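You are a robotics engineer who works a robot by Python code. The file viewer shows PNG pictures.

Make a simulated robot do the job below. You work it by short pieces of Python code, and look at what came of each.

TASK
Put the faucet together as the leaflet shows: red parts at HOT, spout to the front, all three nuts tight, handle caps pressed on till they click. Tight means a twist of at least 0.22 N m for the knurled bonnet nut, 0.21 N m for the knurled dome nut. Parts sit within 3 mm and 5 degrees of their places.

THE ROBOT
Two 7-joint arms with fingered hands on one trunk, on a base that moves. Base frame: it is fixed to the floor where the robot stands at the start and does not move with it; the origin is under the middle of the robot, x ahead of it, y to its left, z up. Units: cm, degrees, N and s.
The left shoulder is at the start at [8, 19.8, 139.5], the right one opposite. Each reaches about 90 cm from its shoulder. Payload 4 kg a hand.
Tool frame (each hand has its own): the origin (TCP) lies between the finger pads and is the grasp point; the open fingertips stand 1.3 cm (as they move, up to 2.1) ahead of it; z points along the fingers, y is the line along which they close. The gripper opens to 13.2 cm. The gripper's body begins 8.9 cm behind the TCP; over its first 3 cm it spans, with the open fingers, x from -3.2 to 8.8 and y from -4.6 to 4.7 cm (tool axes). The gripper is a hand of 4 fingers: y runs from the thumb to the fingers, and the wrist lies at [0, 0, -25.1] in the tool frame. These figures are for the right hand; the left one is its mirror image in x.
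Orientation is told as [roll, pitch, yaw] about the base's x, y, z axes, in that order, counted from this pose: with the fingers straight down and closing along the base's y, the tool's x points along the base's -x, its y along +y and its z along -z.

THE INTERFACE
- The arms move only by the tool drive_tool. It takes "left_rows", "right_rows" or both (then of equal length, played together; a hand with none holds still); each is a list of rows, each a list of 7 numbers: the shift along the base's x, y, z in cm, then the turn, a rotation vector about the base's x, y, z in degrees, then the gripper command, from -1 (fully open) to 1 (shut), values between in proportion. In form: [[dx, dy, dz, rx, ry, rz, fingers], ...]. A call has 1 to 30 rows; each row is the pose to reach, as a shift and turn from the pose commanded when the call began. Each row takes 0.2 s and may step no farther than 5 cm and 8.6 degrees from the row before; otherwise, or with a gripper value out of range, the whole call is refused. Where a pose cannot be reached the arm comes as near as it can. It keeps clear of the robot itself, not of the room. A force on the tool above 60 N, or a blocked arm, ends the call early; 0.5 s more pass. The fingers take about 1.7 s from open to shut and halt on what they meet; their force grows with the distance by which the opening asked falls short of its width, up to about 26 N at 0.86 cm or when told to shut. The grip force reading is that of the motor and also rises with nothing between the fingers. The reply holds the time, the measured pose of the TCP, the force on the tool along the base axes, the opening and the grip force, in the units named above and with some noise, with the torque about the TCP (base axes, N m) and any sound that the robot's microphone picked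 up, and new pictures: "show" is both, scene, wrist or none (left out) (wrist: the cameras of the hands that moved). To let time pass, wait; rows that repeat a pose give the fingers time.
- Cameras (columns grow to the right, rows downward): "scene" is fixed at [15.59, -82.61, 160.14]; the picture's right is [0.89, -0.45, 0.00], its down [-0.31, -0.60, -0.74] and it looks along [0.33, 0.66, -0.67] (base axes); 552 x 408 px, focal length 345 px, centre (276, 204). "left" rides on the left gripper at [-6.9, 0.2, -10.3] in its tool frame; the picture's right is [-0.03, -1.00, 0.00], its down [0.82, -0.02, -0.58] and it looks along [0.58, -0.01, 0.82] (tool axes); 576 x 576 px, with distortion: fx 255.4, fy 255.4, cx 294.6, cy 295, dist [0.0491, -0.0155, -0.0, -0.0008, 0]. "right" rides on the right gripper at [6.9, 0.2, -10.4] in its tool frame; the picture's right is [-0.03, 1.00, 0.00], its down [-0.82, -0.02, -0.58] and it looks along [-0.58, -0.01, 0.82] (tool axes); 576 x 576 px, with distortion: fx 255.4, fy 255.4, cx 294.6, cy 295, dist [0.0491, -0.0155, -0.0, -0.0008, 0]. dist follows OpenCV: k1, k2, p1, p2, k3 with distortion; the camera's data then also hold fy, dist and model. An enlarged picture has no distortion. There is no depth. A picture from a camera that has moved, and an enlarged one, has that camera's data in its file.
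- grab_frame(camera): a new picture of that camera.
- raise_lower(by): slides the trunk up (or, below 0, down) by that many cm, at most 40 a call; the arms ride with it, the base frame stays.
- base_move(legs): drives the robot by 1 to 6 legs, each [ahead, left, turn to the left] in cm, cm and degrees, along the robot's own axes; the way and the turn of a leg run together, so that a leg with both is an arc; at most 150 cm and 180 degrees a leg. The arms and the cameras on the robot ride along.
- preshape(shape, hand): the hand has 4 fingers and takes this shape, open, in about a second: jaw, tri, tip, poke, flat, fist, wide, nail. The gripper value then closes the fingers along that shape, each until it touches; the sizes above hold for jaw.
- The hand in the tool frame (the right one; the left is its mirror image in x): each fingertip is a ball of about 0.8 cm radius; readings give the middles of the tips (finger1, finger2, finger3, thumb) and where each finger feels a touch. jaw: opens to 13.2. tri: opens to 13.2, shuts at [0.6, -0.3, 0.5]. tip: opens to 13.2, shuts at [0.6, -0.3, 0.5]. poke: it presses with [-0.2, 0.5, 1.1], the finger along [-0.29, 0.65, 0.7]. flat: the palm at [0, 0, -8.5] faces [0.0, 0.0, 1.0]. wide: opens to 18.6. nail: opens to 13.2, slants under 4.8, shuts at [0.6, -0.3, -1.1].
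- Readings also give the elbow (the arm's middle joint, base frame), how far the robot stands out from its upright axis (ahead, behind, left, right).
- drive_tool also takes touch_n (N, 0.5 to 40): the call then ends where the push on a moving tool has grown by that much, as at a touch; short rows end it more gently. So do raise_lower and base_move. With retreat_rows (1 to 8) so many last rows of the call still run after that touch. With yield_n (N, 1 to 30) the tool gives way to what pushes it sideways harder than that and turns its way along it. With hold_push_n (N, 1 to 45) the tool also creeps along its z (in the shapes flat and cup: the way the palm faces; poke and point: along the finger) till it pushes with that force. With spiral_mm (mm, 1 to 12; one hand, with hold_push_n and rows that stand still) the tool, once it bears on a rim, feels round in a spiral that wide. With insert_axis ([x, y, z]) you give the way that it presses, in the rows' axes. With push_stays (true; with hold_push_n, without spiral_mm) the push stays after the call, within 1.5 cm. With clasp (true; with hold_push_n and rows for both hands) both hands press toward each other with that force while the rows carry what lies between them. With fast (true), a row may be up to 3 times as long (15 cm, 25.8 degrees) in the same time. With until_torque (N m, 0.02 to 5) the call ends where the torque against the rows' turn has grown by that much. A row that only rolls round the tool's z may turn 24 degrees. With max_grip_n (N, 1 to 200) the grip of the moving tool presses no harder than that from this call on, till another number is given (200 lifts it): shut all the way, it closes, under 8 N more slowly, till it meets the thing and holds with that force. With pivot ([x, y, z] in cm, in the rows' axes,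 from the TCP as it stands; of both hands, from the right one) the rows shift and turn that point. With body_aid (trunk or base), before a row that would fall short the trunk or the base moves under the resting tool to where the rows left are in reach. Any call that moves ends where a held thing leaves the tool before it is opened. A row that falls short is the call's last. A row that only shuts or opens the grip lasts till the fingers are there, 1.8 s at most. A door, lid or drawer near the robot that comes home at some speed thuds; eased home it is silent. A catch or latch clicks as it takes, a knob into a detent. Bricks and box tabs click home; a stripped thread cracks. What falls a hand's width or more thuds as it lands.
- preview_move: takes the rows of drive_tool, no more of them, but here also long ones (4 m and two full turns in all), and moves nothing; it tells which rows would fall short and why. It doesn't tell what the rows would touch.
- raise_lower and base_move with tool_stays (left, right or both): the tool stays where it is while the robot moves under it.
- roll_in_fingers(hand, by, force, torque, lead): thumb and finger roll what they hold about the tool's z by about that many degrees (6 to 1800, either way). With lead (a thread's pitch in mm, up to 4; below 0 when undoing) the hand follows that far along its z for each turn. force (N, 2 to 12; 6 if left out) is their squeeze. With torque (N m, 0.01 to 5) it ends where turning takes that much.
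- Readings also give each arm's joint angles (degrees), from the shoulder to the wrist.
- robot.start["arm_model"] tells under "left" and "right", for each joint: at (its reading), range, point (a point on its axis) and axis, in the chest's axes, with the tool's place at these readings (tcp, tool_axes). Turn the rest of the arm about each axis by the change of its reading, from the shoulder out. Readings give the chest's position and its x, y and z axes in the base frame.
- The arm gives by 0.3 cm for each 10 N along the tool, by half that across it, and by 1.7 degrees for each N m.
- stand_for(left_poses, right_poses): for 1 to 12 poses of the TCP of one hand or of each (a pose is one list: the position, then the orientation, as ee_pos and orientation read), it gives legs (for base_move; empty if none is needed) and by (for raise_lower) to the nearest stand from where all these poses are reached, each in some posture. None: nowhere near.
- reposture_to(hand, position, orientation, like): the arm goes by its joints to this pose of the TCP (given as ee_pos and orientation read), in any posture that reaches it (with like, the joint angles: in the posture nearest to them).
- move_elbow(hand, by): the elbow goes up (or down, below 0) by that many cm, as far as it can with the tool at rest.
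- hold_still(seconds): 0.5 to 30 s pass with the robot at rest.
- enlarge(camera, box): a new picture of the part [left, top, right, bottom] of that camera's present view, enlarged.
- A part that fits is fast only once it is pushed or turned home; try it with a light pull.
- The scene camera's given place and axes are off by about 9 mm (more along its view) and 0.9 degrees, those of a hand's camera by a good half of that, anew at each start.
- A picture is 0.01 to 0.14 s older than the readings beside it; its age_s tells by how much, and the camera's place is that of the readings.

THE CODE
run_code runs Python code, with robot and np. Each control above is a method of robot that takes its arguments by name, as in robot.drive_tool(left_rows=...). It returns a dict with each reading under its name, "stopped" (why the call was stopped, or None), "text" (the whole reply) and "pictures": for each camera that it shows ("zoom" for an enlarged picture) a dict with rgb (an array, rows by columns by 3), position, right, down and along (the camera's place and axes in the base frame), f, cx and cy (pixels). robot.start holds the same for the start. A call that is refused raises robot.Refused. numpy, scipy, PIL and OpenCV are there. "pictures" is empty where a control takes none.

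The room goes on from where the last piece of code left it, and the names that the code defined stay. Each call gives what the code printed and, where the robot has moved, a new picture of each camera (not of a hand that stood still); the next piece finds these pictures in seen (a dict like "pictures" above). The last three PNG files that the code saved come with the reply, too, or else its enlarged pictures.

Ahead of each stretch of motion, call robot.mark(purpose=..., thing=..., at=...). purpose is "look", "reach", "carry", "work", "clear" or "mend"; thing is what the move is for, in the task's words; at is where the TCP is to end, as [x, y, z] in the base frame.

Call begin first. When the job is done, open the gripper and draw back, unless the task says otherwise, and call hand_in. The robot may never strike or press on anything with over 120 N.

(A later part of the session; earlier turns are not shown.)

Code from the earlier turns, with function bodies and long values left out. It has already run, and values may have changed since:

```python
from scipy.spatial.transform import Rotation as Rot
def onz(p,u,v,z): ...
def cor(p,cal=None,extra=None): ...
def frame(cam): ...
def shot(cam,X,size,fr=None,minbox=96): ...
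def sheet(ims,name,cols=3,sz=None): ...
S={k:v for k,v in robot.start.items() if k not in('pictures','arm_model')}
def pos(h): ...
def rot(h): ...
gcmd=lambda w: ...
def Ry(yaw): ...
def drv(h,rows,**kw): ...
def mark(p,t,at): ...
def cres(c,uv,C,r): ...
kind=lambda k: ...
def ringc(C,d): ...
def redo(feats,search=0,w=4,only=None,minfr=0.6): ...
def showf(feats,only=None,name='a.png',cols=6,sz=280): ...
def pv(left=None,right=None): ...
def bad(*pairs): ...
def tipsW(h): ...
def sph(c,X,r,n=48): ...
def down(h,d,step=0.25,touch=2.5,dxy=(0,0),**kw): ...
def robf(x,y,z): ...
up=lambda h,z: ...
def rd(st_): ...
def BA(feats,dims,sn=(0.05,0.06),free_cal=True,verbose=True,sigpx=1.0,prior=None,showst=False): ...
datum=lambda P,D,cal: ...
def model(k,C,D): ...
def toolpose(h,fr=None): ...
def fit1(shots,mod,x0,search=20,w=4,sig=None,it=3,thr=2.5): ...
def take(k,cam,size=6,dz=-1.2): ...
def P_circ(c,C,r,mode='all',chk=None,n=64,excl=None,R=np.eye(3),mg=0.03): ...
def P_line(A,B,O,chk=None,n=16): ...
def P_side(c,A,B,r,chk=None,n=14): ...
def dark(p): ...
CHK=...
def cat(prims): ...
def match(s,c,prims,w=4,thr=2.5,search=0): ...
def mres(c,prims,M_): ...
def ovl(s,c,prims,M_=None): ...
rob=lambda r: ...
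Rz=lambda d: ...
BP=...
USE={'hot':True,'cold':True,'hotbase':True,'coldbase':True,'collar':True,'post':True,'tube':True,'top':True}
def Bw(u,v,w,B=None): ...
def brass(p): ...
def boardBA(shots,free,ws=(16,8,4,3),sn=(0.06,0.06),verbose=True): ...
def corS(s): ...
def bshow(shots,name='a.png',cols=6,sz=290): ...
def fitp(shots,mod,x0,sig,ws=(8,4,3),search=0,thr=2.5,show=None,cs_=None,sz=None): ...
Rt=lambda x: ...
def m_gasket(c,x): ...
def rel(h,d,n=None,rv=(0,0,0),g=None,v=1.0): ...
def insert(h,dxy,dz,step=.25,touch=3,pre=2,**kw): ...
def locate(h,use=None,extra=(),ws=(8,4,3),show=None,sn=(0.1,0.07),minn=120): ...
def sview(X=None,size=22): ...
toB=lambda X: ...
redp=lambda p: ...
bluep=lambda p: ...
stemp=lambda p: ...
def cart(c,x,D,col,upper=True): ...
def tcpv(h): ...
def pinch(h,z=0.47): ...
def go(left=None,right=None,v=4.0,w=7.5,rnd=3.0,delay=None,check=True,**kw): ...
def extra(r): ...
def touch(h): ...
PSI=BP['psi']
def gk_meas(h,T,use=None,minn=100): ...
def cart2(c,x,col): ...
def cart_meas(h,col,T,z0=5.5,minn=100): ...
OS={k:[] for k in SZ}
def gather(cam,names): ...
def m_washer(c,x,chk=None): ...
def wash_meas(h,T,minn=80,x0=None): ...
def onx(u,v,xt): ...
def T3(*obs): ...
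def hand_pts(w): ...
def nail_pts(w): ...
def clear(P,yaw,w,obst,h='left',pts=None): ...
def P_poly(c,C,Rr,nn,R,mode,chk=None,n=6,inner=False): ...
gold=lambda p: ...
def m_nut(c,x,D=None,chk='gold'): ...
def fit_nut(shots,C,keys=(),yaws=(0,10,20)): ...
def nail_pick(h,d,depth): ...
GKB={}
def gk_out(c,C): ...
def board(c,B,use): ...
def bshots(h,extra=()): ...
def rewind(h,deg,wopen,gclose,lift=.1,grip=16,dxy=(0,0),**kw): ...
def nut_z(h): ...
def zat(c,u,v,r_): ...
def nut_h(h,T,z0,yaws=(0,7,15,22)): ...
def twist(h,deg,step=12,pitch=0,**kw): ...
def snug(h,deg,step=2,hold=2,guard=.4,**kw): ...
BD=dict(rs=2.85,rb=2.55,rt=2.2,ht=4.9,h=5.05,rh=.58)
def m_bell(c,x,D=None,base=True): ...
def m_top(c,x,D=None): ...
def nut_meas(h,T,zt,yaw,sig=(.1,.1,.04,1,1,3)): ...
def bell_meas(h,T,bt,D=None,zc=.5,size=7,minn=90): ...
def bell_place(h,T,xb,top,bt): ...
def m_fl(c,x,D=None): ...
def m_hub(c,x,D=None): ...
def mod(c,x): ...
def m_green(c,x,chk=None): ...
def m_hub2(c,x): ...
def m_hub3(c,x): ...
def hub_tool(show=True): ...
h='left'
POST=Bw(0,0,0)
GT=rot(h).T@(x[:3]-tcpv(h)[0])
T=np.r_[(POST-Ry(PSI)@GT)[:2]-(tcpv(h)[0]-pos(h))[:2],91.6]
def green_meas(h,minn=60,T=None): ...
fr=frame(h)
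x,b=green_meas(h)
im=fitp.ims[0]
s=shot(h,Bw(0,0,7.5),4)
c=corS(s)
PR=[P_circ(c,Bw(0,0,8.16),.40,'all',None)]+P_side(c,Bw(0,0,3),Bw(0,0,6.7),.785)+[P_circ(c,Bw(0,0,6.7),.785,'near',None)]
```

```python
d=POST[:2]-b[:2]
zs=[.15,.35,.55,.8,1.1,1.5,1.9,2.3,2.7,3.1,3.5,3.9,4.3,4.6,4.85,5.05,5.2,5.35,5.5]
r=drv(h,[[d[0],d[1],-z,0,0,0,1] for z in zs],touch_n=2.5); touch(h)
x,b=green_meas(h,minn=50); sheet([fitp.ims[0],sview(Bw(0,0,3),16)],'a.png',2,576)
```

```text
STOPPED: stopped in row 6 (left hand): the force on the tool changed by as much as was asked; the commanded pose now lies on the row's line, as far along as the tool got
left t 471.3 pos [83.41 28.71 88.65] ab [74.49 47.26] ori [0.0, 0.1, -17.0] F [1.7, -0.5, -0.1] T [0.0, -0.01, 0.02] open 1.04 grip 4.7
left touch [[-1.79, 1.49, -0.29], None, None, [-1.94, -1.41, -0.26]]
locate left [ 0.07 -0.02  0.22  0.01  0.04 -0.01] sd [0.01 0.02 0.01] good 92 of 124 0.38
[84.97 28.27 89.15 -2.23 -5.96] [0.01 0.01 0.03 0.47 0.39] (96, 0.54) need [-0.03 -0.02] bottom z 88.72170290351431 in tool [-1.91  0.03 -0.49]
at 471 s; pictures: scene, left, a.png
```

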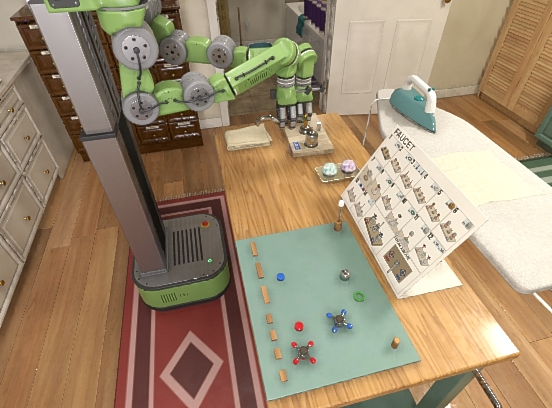

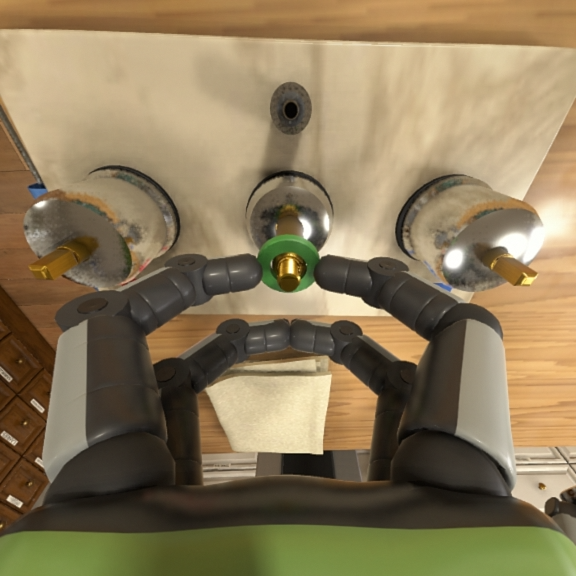

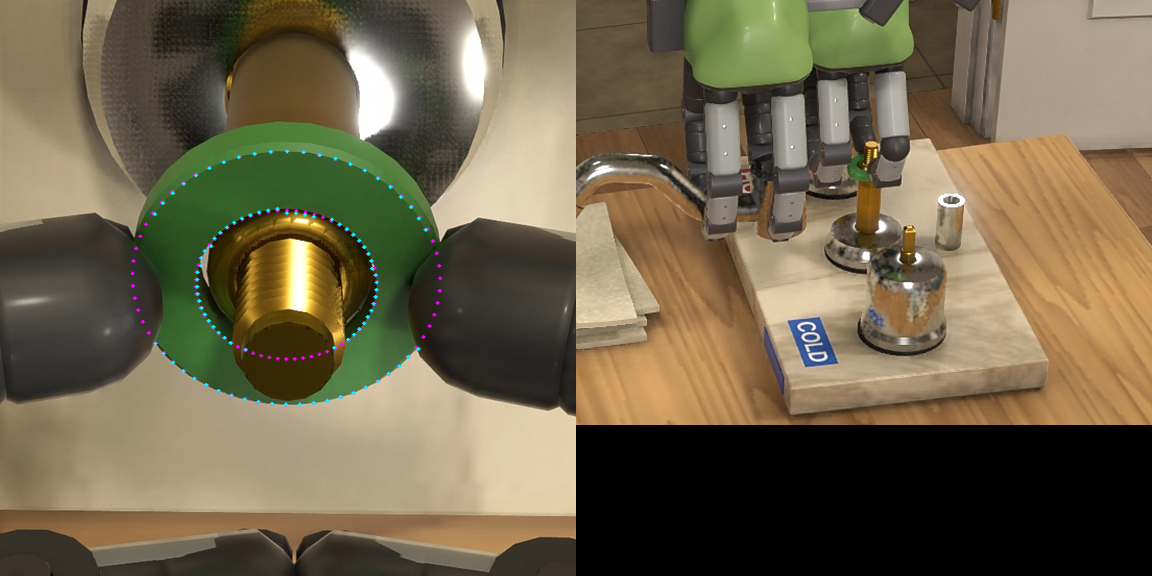

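```python
d=np.array([.05,-.05])
zs=[.1,.3,.6,1.0,1.4,1.8,2.2,2.6,3.0,3.4,3.7,3.95,4.15,4.3,4.45,4.6]
r=drv(h,[[d[0],d[1],-z,0,0,0,1] for z in zs],touch_n=3); touch(h)
x,b=green_meas(h,minn=50); sheet([fitp.ims[0],sview(Bw(0,0,3),16)],'a.png',2,576)
```

```text
STOPPED: stopped in row 16 (left hand): the force on the tool changed by as much as was asked; the commanded pose now lies on the row's line, as far along as the tool got
left t 475.1 pos [83.44 28.63 84.49] ab [74.53 47.19] ori [0.1, 0.1, -17.0] F [1.2, -0.1, 0.2] T [0.01, -0.06, 0.02] open 1.06 grip 5.2
left touch [[-1.75, 1.52, -0.39], None, None, [-1.86, -1.34, -0.45]]
locate left [-0.01 -0.02  0.08 -0.02 -0.06 -0.03] sd [0.01 0.01 0.01] good 109 of 132 0.38
[85.03 28.28 84.9  -0.81 -0.56] [0.02 0.01 0.03 0.75 0.79] (66, 0.91) need [-0.05 -0.04] bottom z 84.46676454248238 in tool [-1.94  0.04 -0.5 ]
at 475 s; pictures: scene, left, a.png
```

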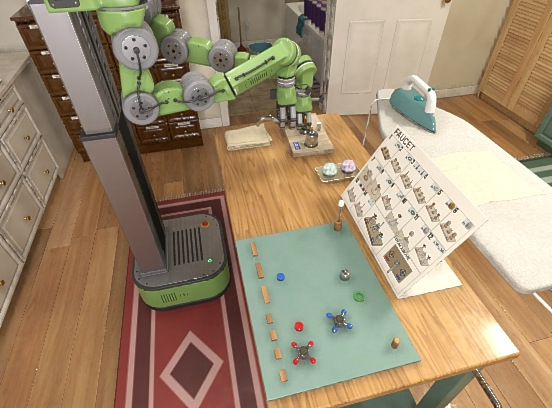

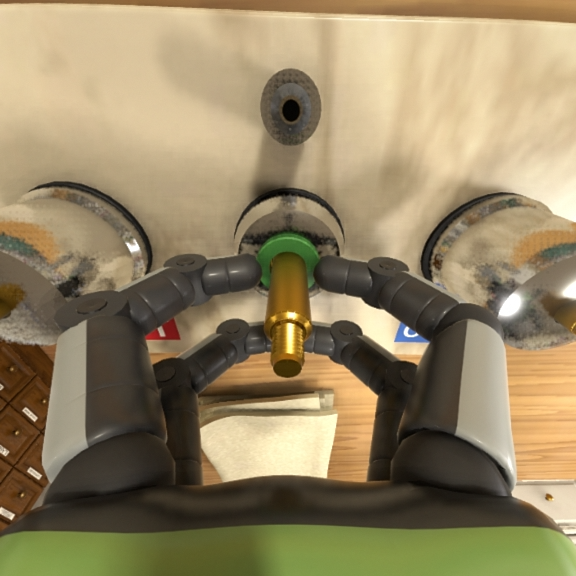

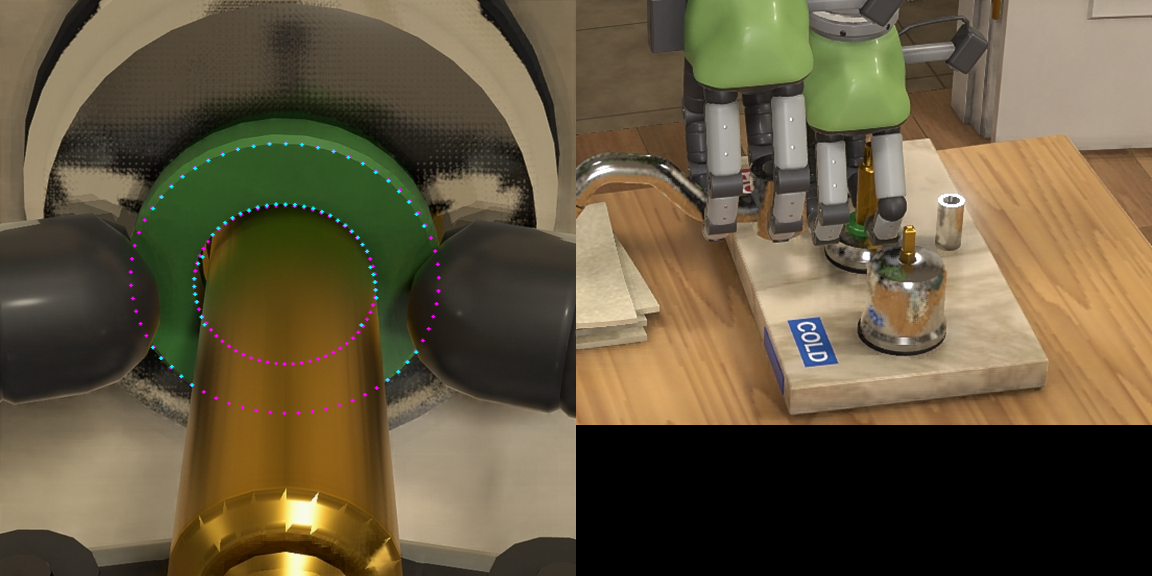

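```python
mark('clear','green ring',robf(50,15,96))
g=gcmd(4.3)
r=drv(h,[[0,0,0,0,0,0,g],[0,0,.1,0,0,0,g],[0,0,.6,0,0,0,g],[0,0,1.6,0,0,0,g],[0,0,3,0,0,0,g],[0,0,4.6,0,0,0,g],[0,0,6.2,0,0,0,g],[0,0,7.5,0,0,0,g]],max_grip_n=5); touch(h)
locate(h,minn=50); s=shot(h,Bw(0,0,3),6)
x,sd,q=fitp([s],lambda c,x:m_green(c,x),np.r_[POST[:2],84.8,0,0],[.1,.1,.2,1,1],ws=(10,5,3),search=12); print(x,sd,q); im=fitp.ims[0]
h='right'
s=shot(h,pinch(h,-2.4),4.2); x=hub_tool()
sheet([im,fitp.ims[0],s],'a.png',3,576)
```

```text
left t 478.2 pos [83.27 28.81 91.98] ab [74.33 47.32] ori [0.0, 0.1, -17.0] F [0.5, 0.7, 0.3] T [0.0, -0.01, 0.02] open 4.25 grip 0.1
left touch None
locate left [-0.15  0.06  0.19 -0.01 -0.01 -0.04] sd [0.02 0.02 0.01] good 87 of 121 0.39
[85.02 28.26 85.01 -0.27  0.14] [0.02 0.01 0.07 0.87 0.87] (71, 0.54)
hub top in tool [ 2.06  0.05 -2.47] tilt [-0.69 -2.42] [0.01 0.01 0.02 0.58 0.25] (97, 0.65)
at 478 s; pictures: scene, left, a.png
```

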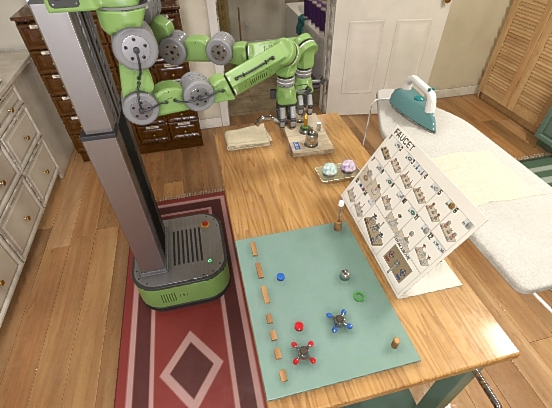

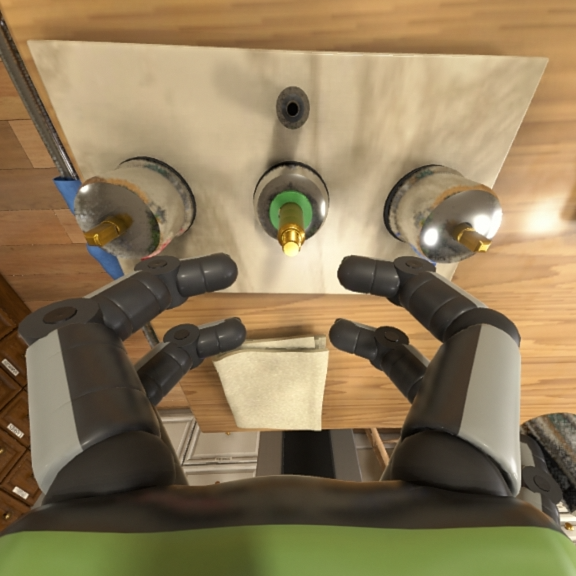

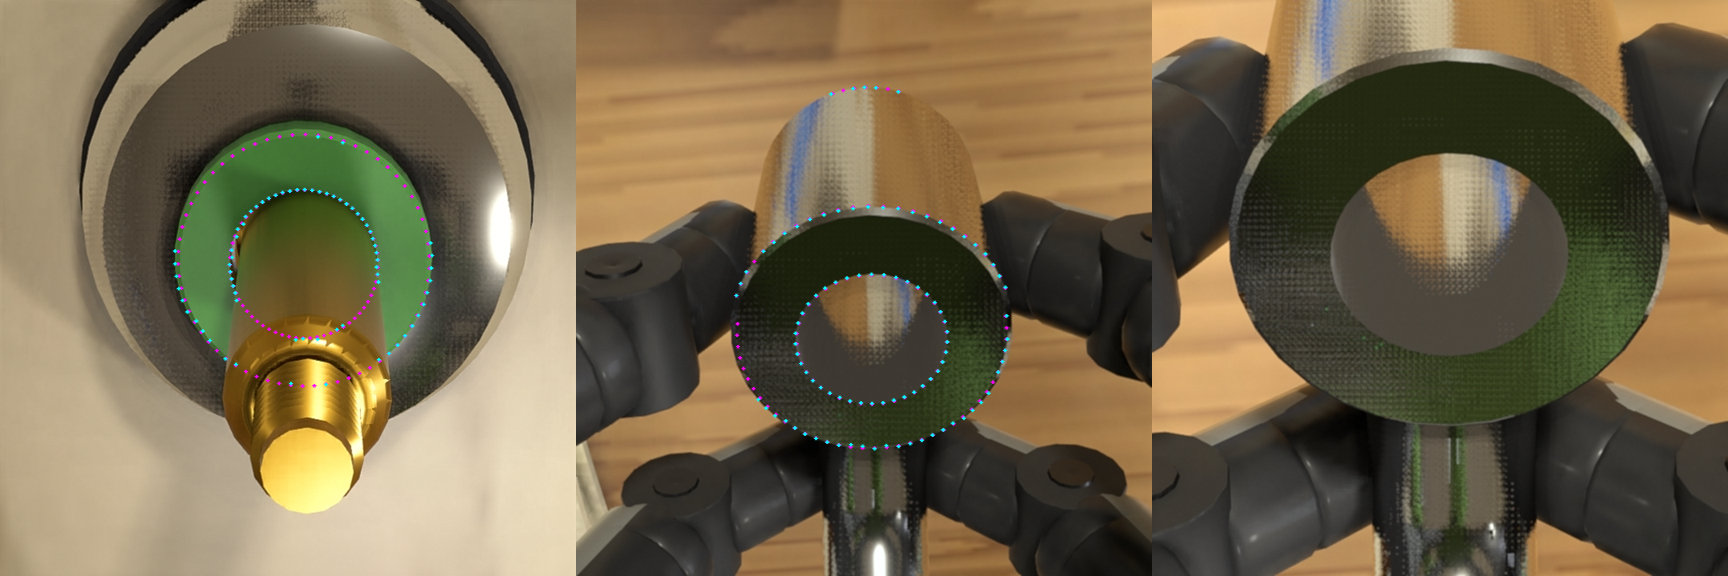

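```python
def m_hubtop(c,x):
    C=np.array(x[:3]); R=Rt(x[3:5]); z=R[:,2]
    return [P_circ(c,C,x[5],'all',None,R=R,n=96),P_circ(c,C,.85,'all',None,n=96,R=R)]
res_=[]
for k in range(4):
    s=shot(h,pinch(h,-2.4),4.0+.15*k); c=cor(s)
    x,sd,q=fitp([s],m_hubtop,np.r_[tcpv(h)[0]+rot(h)@[2.05,.03,-2.4],0,-1,1.52],[.3,.3,.3,3,3,.1],ws=(10,5,3,2),search=20,thr=1.0,cs_=[c])
    print(rot(h).T@(x[:3]-tcpv(h)[0]),x[3:],sd[3:],q); res_.append(x)
print(S['right_orientation'])
sheet([fitp.ims[0]],'a.png',1,1000)
```

```text
[ 2.02  0.05 -2.39] [-0.9  -3.43  1.52] [0.27 0.27 0.  ] (176, 0.25)
[ 2.02  0.05 -2.39] [-0.97 -3.4   1.52] [0.28 0.28 0.  ] (175, 0.21)
[ 2.02  0.05 -2.39] [-0.94 -3.48  1.52] [0.3  0.29 0.  ] (170, 0.22)
[ 2.02  0.05 -2.39] [-0.9  -3.35  1.52] [0.32 0.32 0.  ] (173, 0.24)
[0.1, 0.1, 162.9]
at 478 s; pictures: a.png
```

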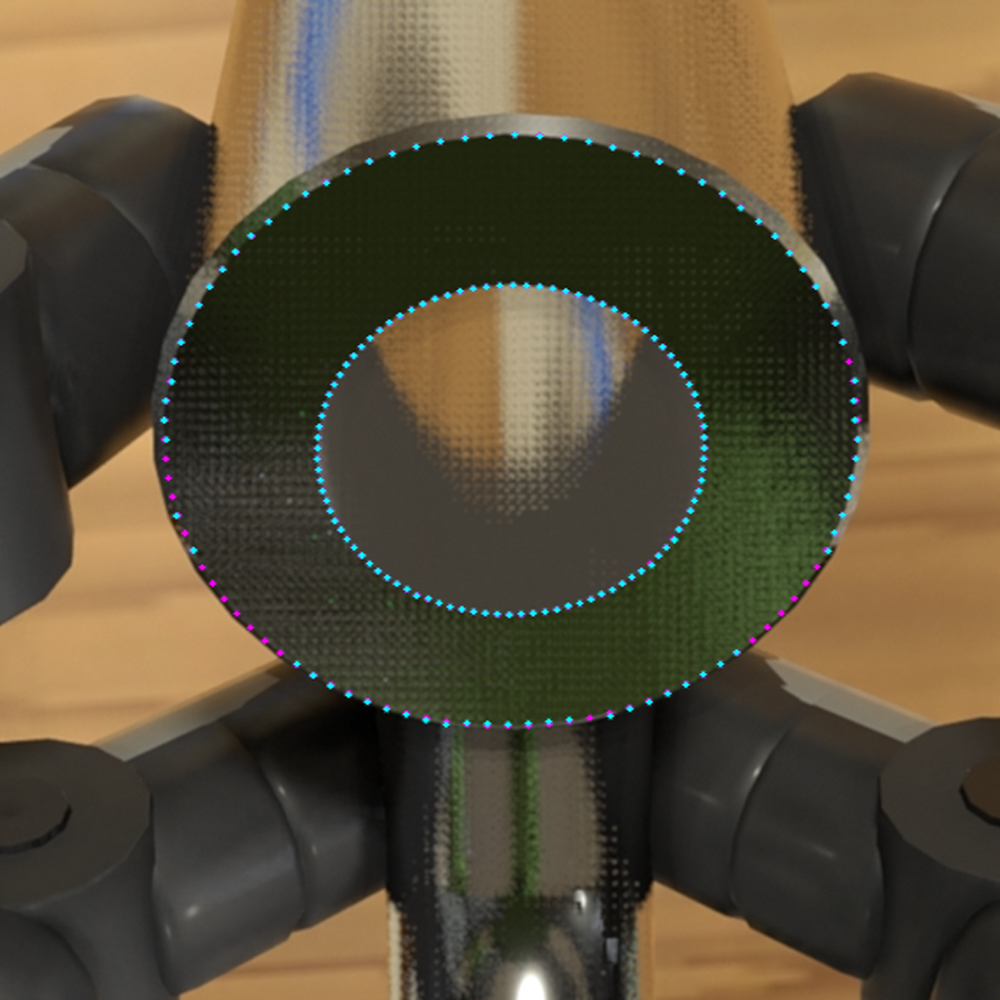

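```python
x=np.mean(res_,0); p,R=tcpv(h); HT=R.T@(x[:3]-p); AX=R.T@Rt(x[3:5])[:,2]; print(HT,AX)
s=shot(h,pinch(h,-.5),7.5); c=cor(s); Rr=Rt(x[3:5])
y,sd,q=fitp([s],lambda c,y:[P_circ(c,x[:3]-y[0]*Rr[:,2],y[1],'near',None,R=Rr,mg=.05,n=96)],[4.05,1.57],[.3,.03],ws=(10,5,3),thr=1.0,cs_=[c]); print(y,sd,q); HH=y[0]; im=fitp.ims[0]
def upright(R,AX):
    a=R@AX; k=np.cross(a,[0,0,1]); return Rot.from_rotvec(k/np.linalg.norm(k)*np.arcsin(np.linalg.norm(k))).as_matrix()@R
RS=upright(Ry(180+PSI),AX); print(Rot.from_matrix(RS@Ry(180+PSI).T).as_rotvec(degrees=True))
HB=HT-AX*HH; print('bottom in tool',HB)
TR=np.r_[POST[:2],91.2]-RS@HB-(tcpv(h)[0]-pos(h))
Lw=[(up('left',94.5),None,None),(robf(52,17,96.5),60,None)]
Rw=[(np.r_[TR[:2],96],RS,None),(TR,RS,None)]
print(TR,pv(Lw,Rw)); print(pv(None,[(np.r_[TR[:2],86.5],RS,None)]))
sheet([im],'a.png',1)
```

```text
[ 2.02  0.05 -2.39] [-0.06  0.   -1.  ]
[3.94 1.57] [0.06 0.01] (32, 0.15)
[0.8  3.35 0.  ]
bottom in tool [2.26 0.03 1.54]
[82.95 28.97 92.91] every row is in reach
right hand would fall short: row 4, 5, 6, 7, 8 (row 4: the arm would meet the other arm; short by 1.2 cm and 0.0 degrees; the last pose is in reach with the trunk moved by -40.0 cm; with body_aid the robot looks for a place from which the rows are in reach)
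at 478 s; pictures: scene, a.png
```

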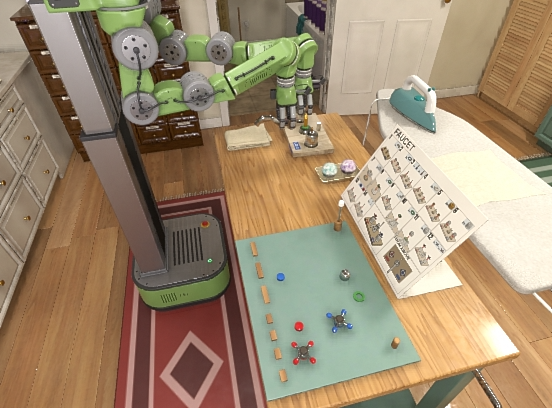

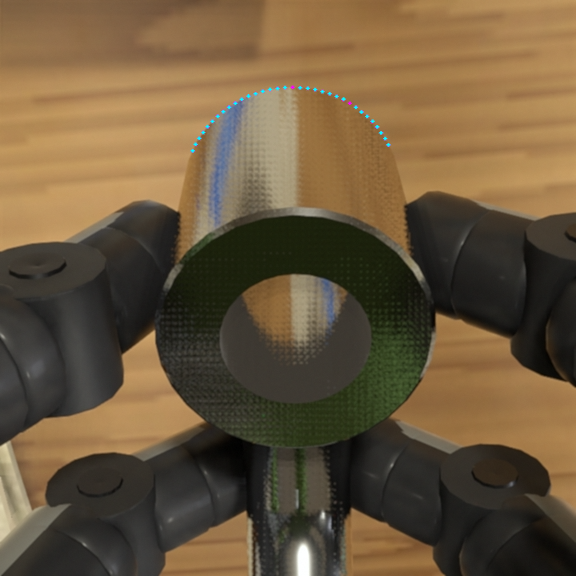

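```python
HH=4.0; HB=HT-AX*HH
mark('carry','spout',np.r_[TR[:2],86.5])
go(Lw,Rw,delay={'right':3})
def hub_meas(minn=60):
    h='right'; locate(h,minn=minn); s=shot(h,pinch(h,-2.4),4.3); c=corS(s); sh=c['position']-cor(s)['position']
    a=rot(h)@AX
    x,sd,q=fitp([s],lambda c,x:m_hubtop(c,np.r_[x,1.52]),np.r_[tcpv(h)[0]+sh+rot(h)@HT,-np.degrees(a[1]),np.degrees(a[0])],[.2,.2,.1,3,3],ws=(10,5,3,2),search=12,thr=1.0); im=fitp.ims[0]
    s2=shot(h,pinch(h,1),7); c2=corS(s2)
    def mod(c,y):
        R=Rt(y[:2]); B=x[:3]-3.94*R[:,2]
        return [P_circ(c,B,1.57,'near',None,R=R,mg=.05,n=96)]
    y,sd2,q2=fitp([s2],mod,x[3:5],[.7,.7],ws=(8,4,3),thr=1.0)
    b=x[:3]-Rt(y[:2])[:,2]*HH
    print('top',x,q,'tilt by bottom',y,q2,'bottom',b,'need bottom',POST[:2]-b[:2],'top',POST[:2]-x[:2],'in tool',rot(h).T@(x[:3]-sh-tcpv(h)[0]))
    PR=[P_circ(c2,Bw(0,0,8.16),.40,'all',None)]+P_side(c2,Bw(0,0,3),Bw(0,0,6.7),.785)+[P_circ(c2,Bw(0,0,6.7),.785,'near',None),P_circ(c2,np.r_[POST[:2],84.85],1.44,'near',None)]
    hub_meas.ims=[im,fitp.ims[0],ovl(s2,c2,PR,match(s2,c2,PR,w=5))]
    return x,b
x,b=hub_meas(); bshow(locate.sh,'b.png'); sheet(hub_meas.ims,'a.png',3)
```

```text
left t 482.0 pos [76.47 46.25 96.28] ab [63.67 62.71] ori [0.0, 0.0, 59.7] F [-0.1, 0.8, -0.4] T [0.01, 0.03, -0.01] open 4.25 grip 0.0
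right t 482.0 pos [82.93 28.92 93.05] ab [73.97 47.35] ori [0.2, -3.4, 163.1] F [0.0, -0.1, -3.2] T [0.0, -0.08, 0.03] open 2.11 grip 17.8
locate right [-0.16 -0.08 -0.03 -0.01 -0.04 -0.03] sd [0.01 0.02 0.01] good 137 of 161 0.26
top [85.05 28.36 95.11  0.55  0.6 ] (171, 0.35) tilt by bottom [0.3  0.07] (33, 0.23) bottom [85.04 28.38 91.11] need bottom [-0.05 -0.15] top [-0.06 -0.13] in tool [ 2.03  0.04 -2.38]
at 482 s; pictures: scene, right, left, b.png, a.png
```

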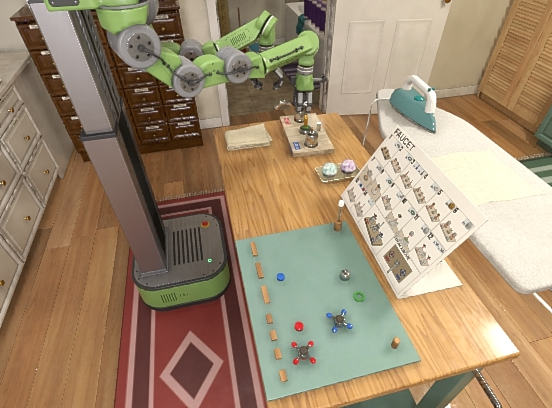

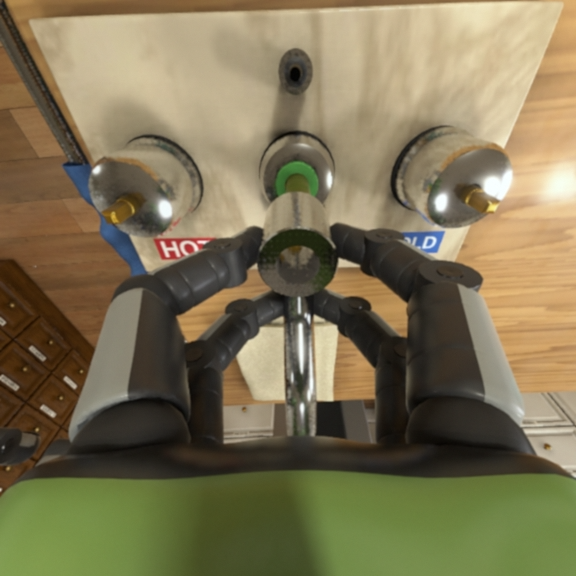

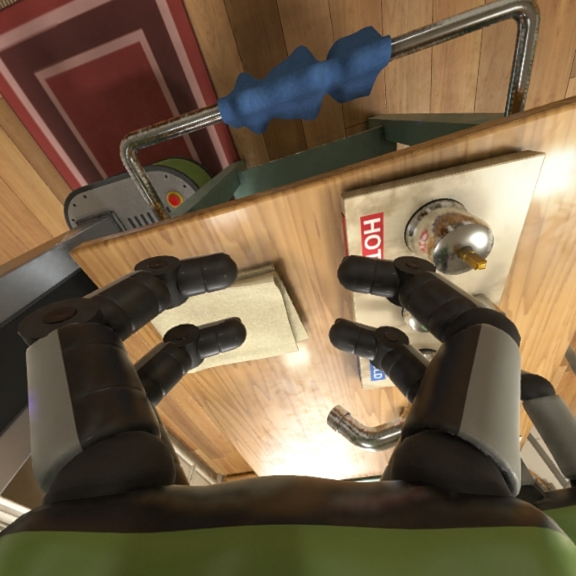

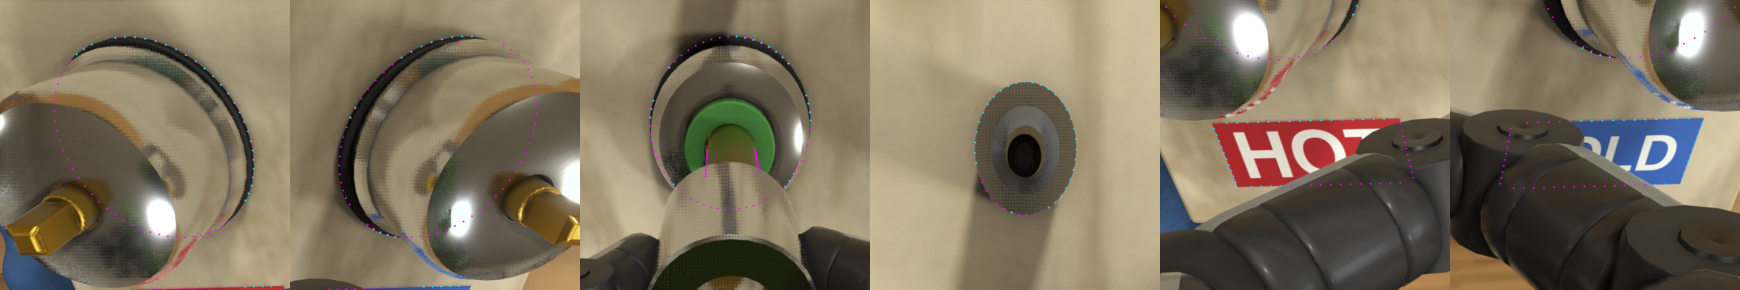

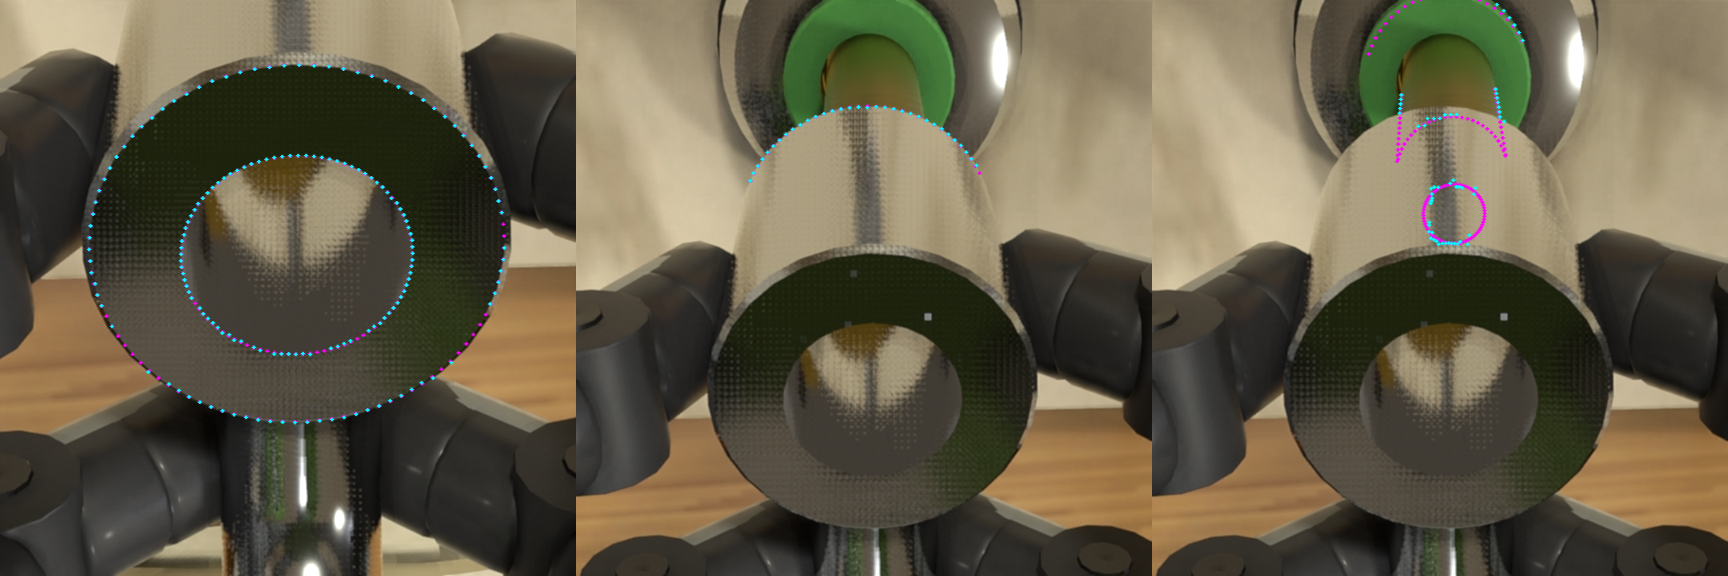

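```python
r=insert(h,POST[:2]-b[:2],b[2]-89.5,step=.4,touch=2.5,pre=2)
x,b=hub_meas(); sheet(hub_meas.ims,'a.png',3)
```

```text
right t 483.9 pos [83.07 28.8  91.31] ab [74.13 47.27] ori [0.3, -3.5, 163.0] F [-0.3, 0.1, -3.4] T [0.01, -0.06, 0.01] open 2.1 grip 18.5
locate right [-0.05 -0.09 -0.08  0.01  0.   -0.07] sd [0.01 0.02 0.01] good 149 of 172 0.31
top [85.04 28.2  93.46  0.59  1.21] (170, 0.41) tilt by bottom [0.43 0.47] (33, 0.31) bottom [85.01 28.23 89.47] need bottom [-0.02  0.01] top [-0.06  0.04] in tool [ 2.05  0.05 -2.38]
at 484 s; pictures: scene, right, a.png
```

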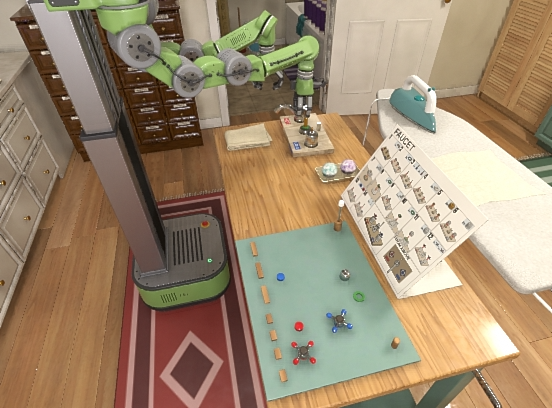

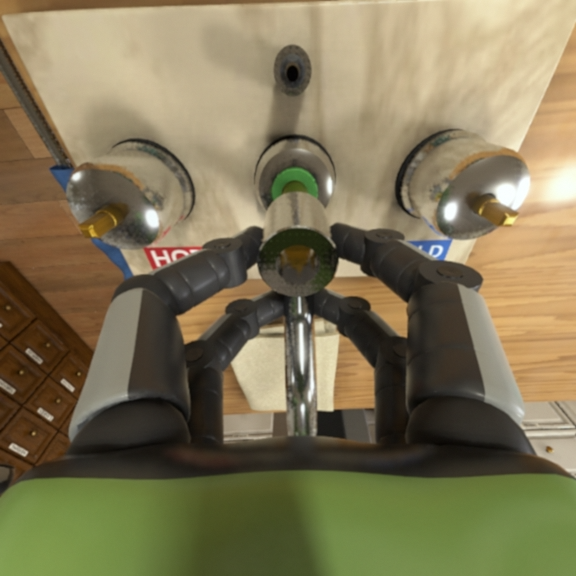

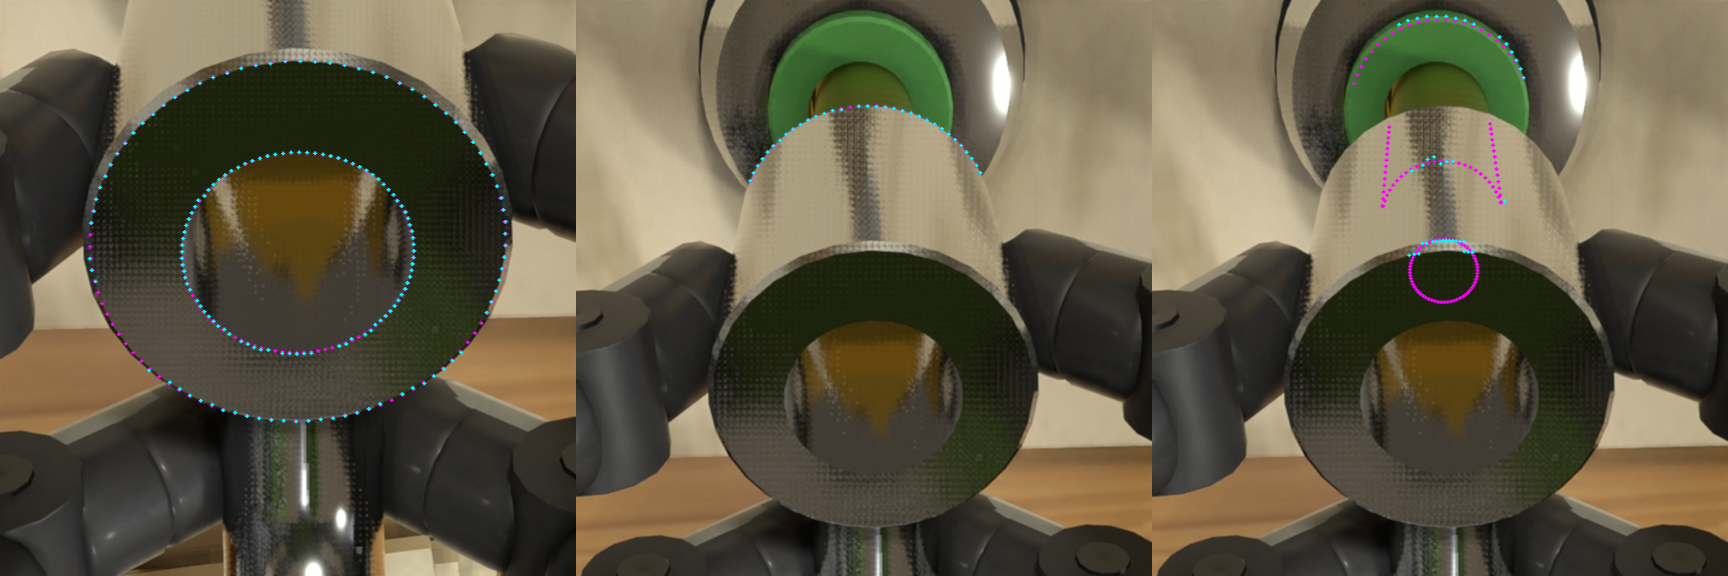

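```python
d=np.array([-.02,.01])
zs=[.15,.35,.55,.8,1.1,1.5,1.9,2.3,2.7,3.1,3.5,3.9,4.2,4.45,4.65,4.8,4.95]
r=drv(h,[[d[0],d[1],-z,-.3*min(1,z),-.4*min(1,z),0,1] for z in zs],touch_n=5); touch(h)
x,b=hub_meas(); sheet(hub_meas.ims+[sview(Bw(-3,0,4),22)],'a.png',2,576)
```

```text
right t 487.6 pos [82.95 28.77 86.57] ab [74.02 47.21] ori [0.3, -2.8, 163.0] F [0.6, -0.3, 1.5] T [-0.04, -0.12, -0.01] open 2.12 grip 17.9
right touch [[1.99, 1.58, 0.46], [-1.87, 0.76, 0.27], [-1.84, -0.62, 0.28], [1.89, -1.47, 0.46]]
locate right [-0.04 -0.09 -0.16  0.01 -0.03 -0.04] sd [0.01 0.02 0.01] good 81 of 107 0.42
top [85.05 28.26 88.82 -0.03  0.26] (149, 0.31) tilt by bottom [-0.16 -0.22] (34, 0.23) bottom [85.06 28.25 84.82] need bottom [-0.08 -0.01] top [-0.06 -0.02] in tool [ 2.06  0.05 -2.41]
at 488 s; pictures: scene, right, a.png
```

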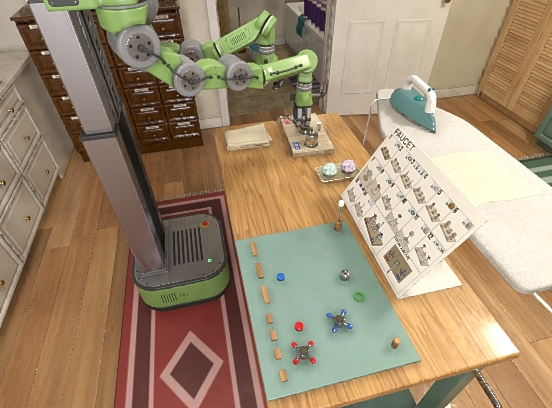

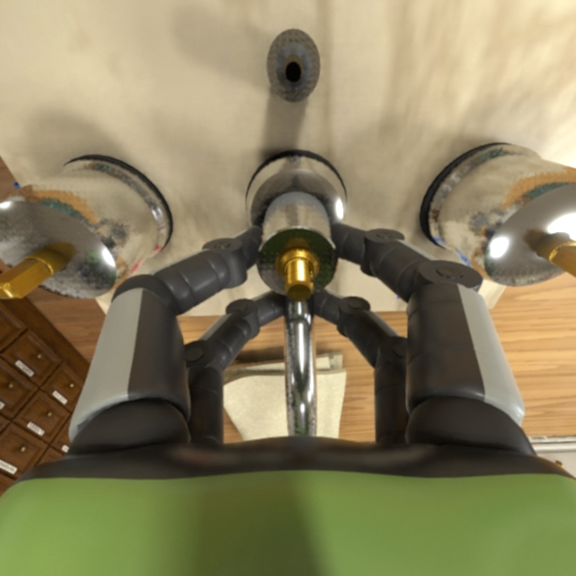

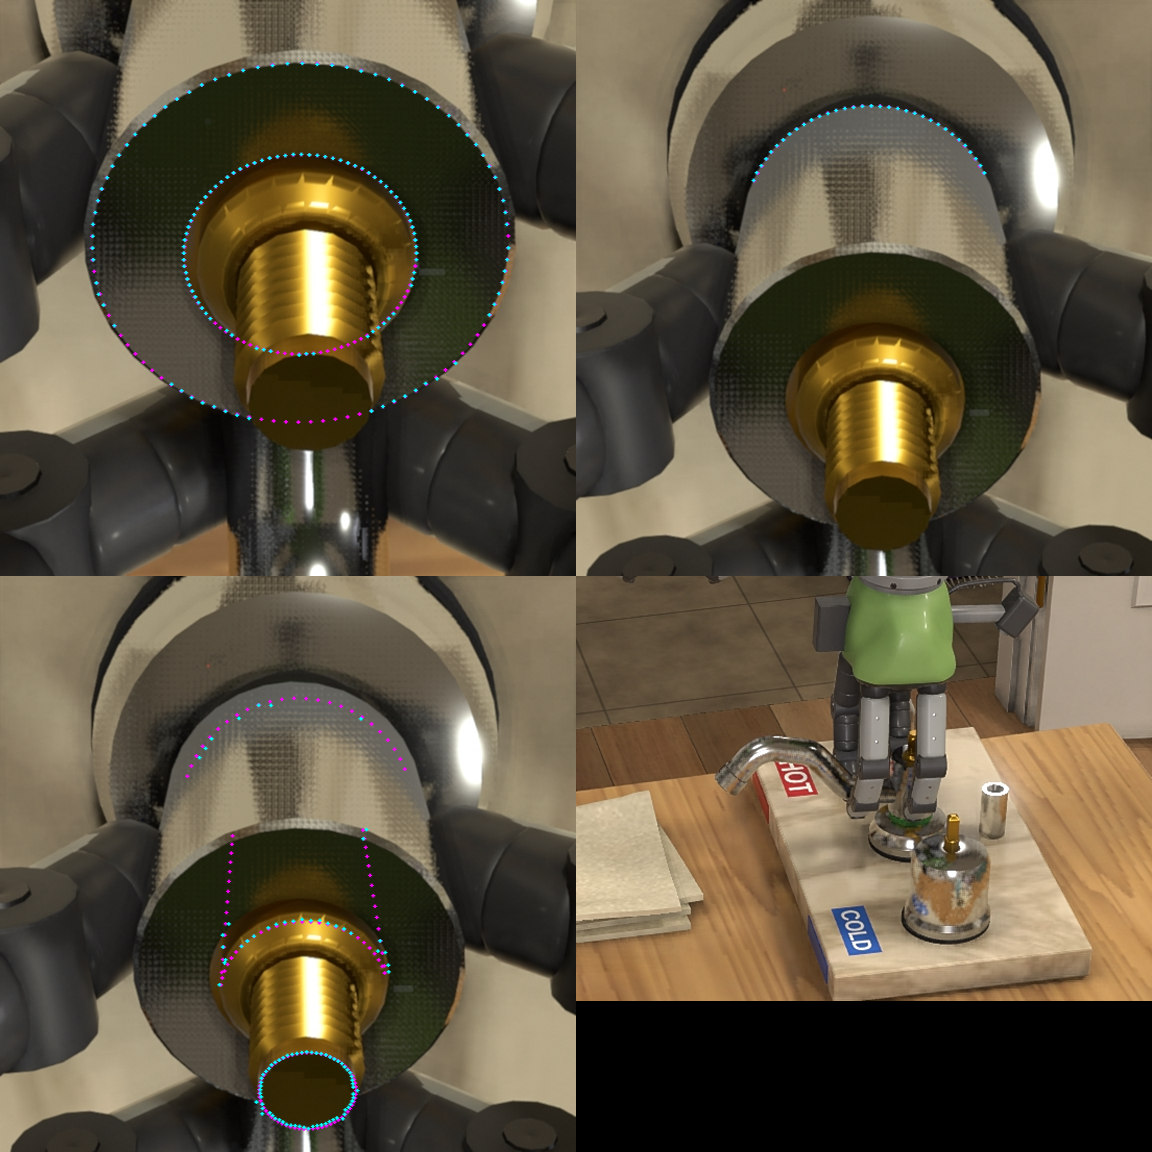

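```python
def uvw(X):
    d=np.array(X)-POST; c_,s_=np.cos(np.radians(PSI)),np.sin(np.radians(PSI)); return np.array([c_*d[0]+s_*d[1],-s_*d[0]+c_*d[1],d[2]])
s=shot(h,Bw(-6,0,5.5),7); c=corS(s)
A=[Bw(-u,0,w) for u,w in[(2,4.1),(3.9,4.1),(5.3,5.1),(7.2,6.6),(8.5,6.8)]]
PR=[]
for a_,b_ in zip(A[:-1],A[1:]): PR+=P_side(c,a_,b_,.78,n=8)
sheet([ovl(s,c,PR,match(s,c,PR,w=5))],'a.png',1,800)
```

```text
at 488 s; pictures: a.png
```

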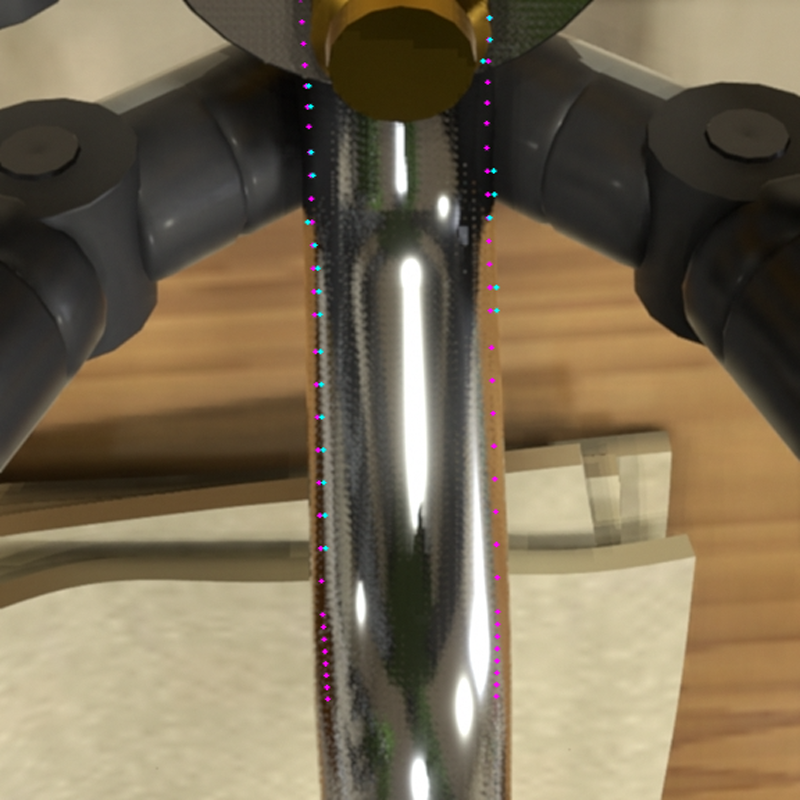

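```python
mark('clear','spout',robf(52,-14,96))
g=gcmd(4.8)
r=drv(h,[[0,0,.05,0,0,0,g],[0,0,.2,0,0,0,g],[0,0,.8,0,0,0,g],[0,0,1.8,0,0,0,g],[0,0,3.2,0,0,0,g],[0,0,4.8,0,0,0,g],[0,0,6.2,0,0,0,g],[0,0,7.2,0,0,0,g]]); touch(h)
USE['post']=False
def spout_check(h):
    locate(h,minn=60); s=shot(h,Bw(0,0,6.5),5); c=corS(s)
    x,sd,q=fitp([s],lambda c,x:m_hubtop(c,np.r_[x,1.52]),np.r_[POST[:2],88.82,0,0],[.1,.1,.1,2,2],ws=(10,5,3,2),search=12,thr=1.0); print('hub top',uvw(x[:3]),x,q); im=fitp.ims[0]
    s=shot(h,Bw(-7,0,5.5),13); c=corS(s)
    A=[Bw(-u,0,w) for u,w in[(2,4.1),(3.9,4.1),(5.3,5.1),(7.2,6.6),(8.5,6.8),(10.5,6.3),(12.5,5)]]
    PR=[]
    for a_,b_ in zip(A[:-1],A[1:]): PR+=P_side(c,a_,b_,.85,n=6)
    return [im,ovl(s,c,PR,match(s,c,PR,w=2))]
sheet(spout_check(h),'a.png',2)
print(len(OS['dome']),len(OS['bh']),len(OS['rh']),len(OS['bcap']),len(OS['rcap']))
sheet([s for s in OS['dome']][-12:],'b.png',6,290)
```

```text
right t 490.6 pos [83.08 28.83 93.63] ab [74.14 47.3 ] ori [0.3, -3.0, 162.8] F [-0.8, 0.0, 0.6] T [0.01, 0.0, -0.02] open 4.92 grip 0.1
right touch None
locate right [-0.1  -0.08  0.18  0.01 -0.08 -0.1 ] sd [0.02 0.03 0.01] good 90 of 116 0.42
hub top [-0.05  0.01  6.56] [84.94 28.26 88.9  -0.41 -1.32] (167, 0.28)
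6 10 7 3 5
at 491 s; pictures: scene, right, a.png, b.png
```

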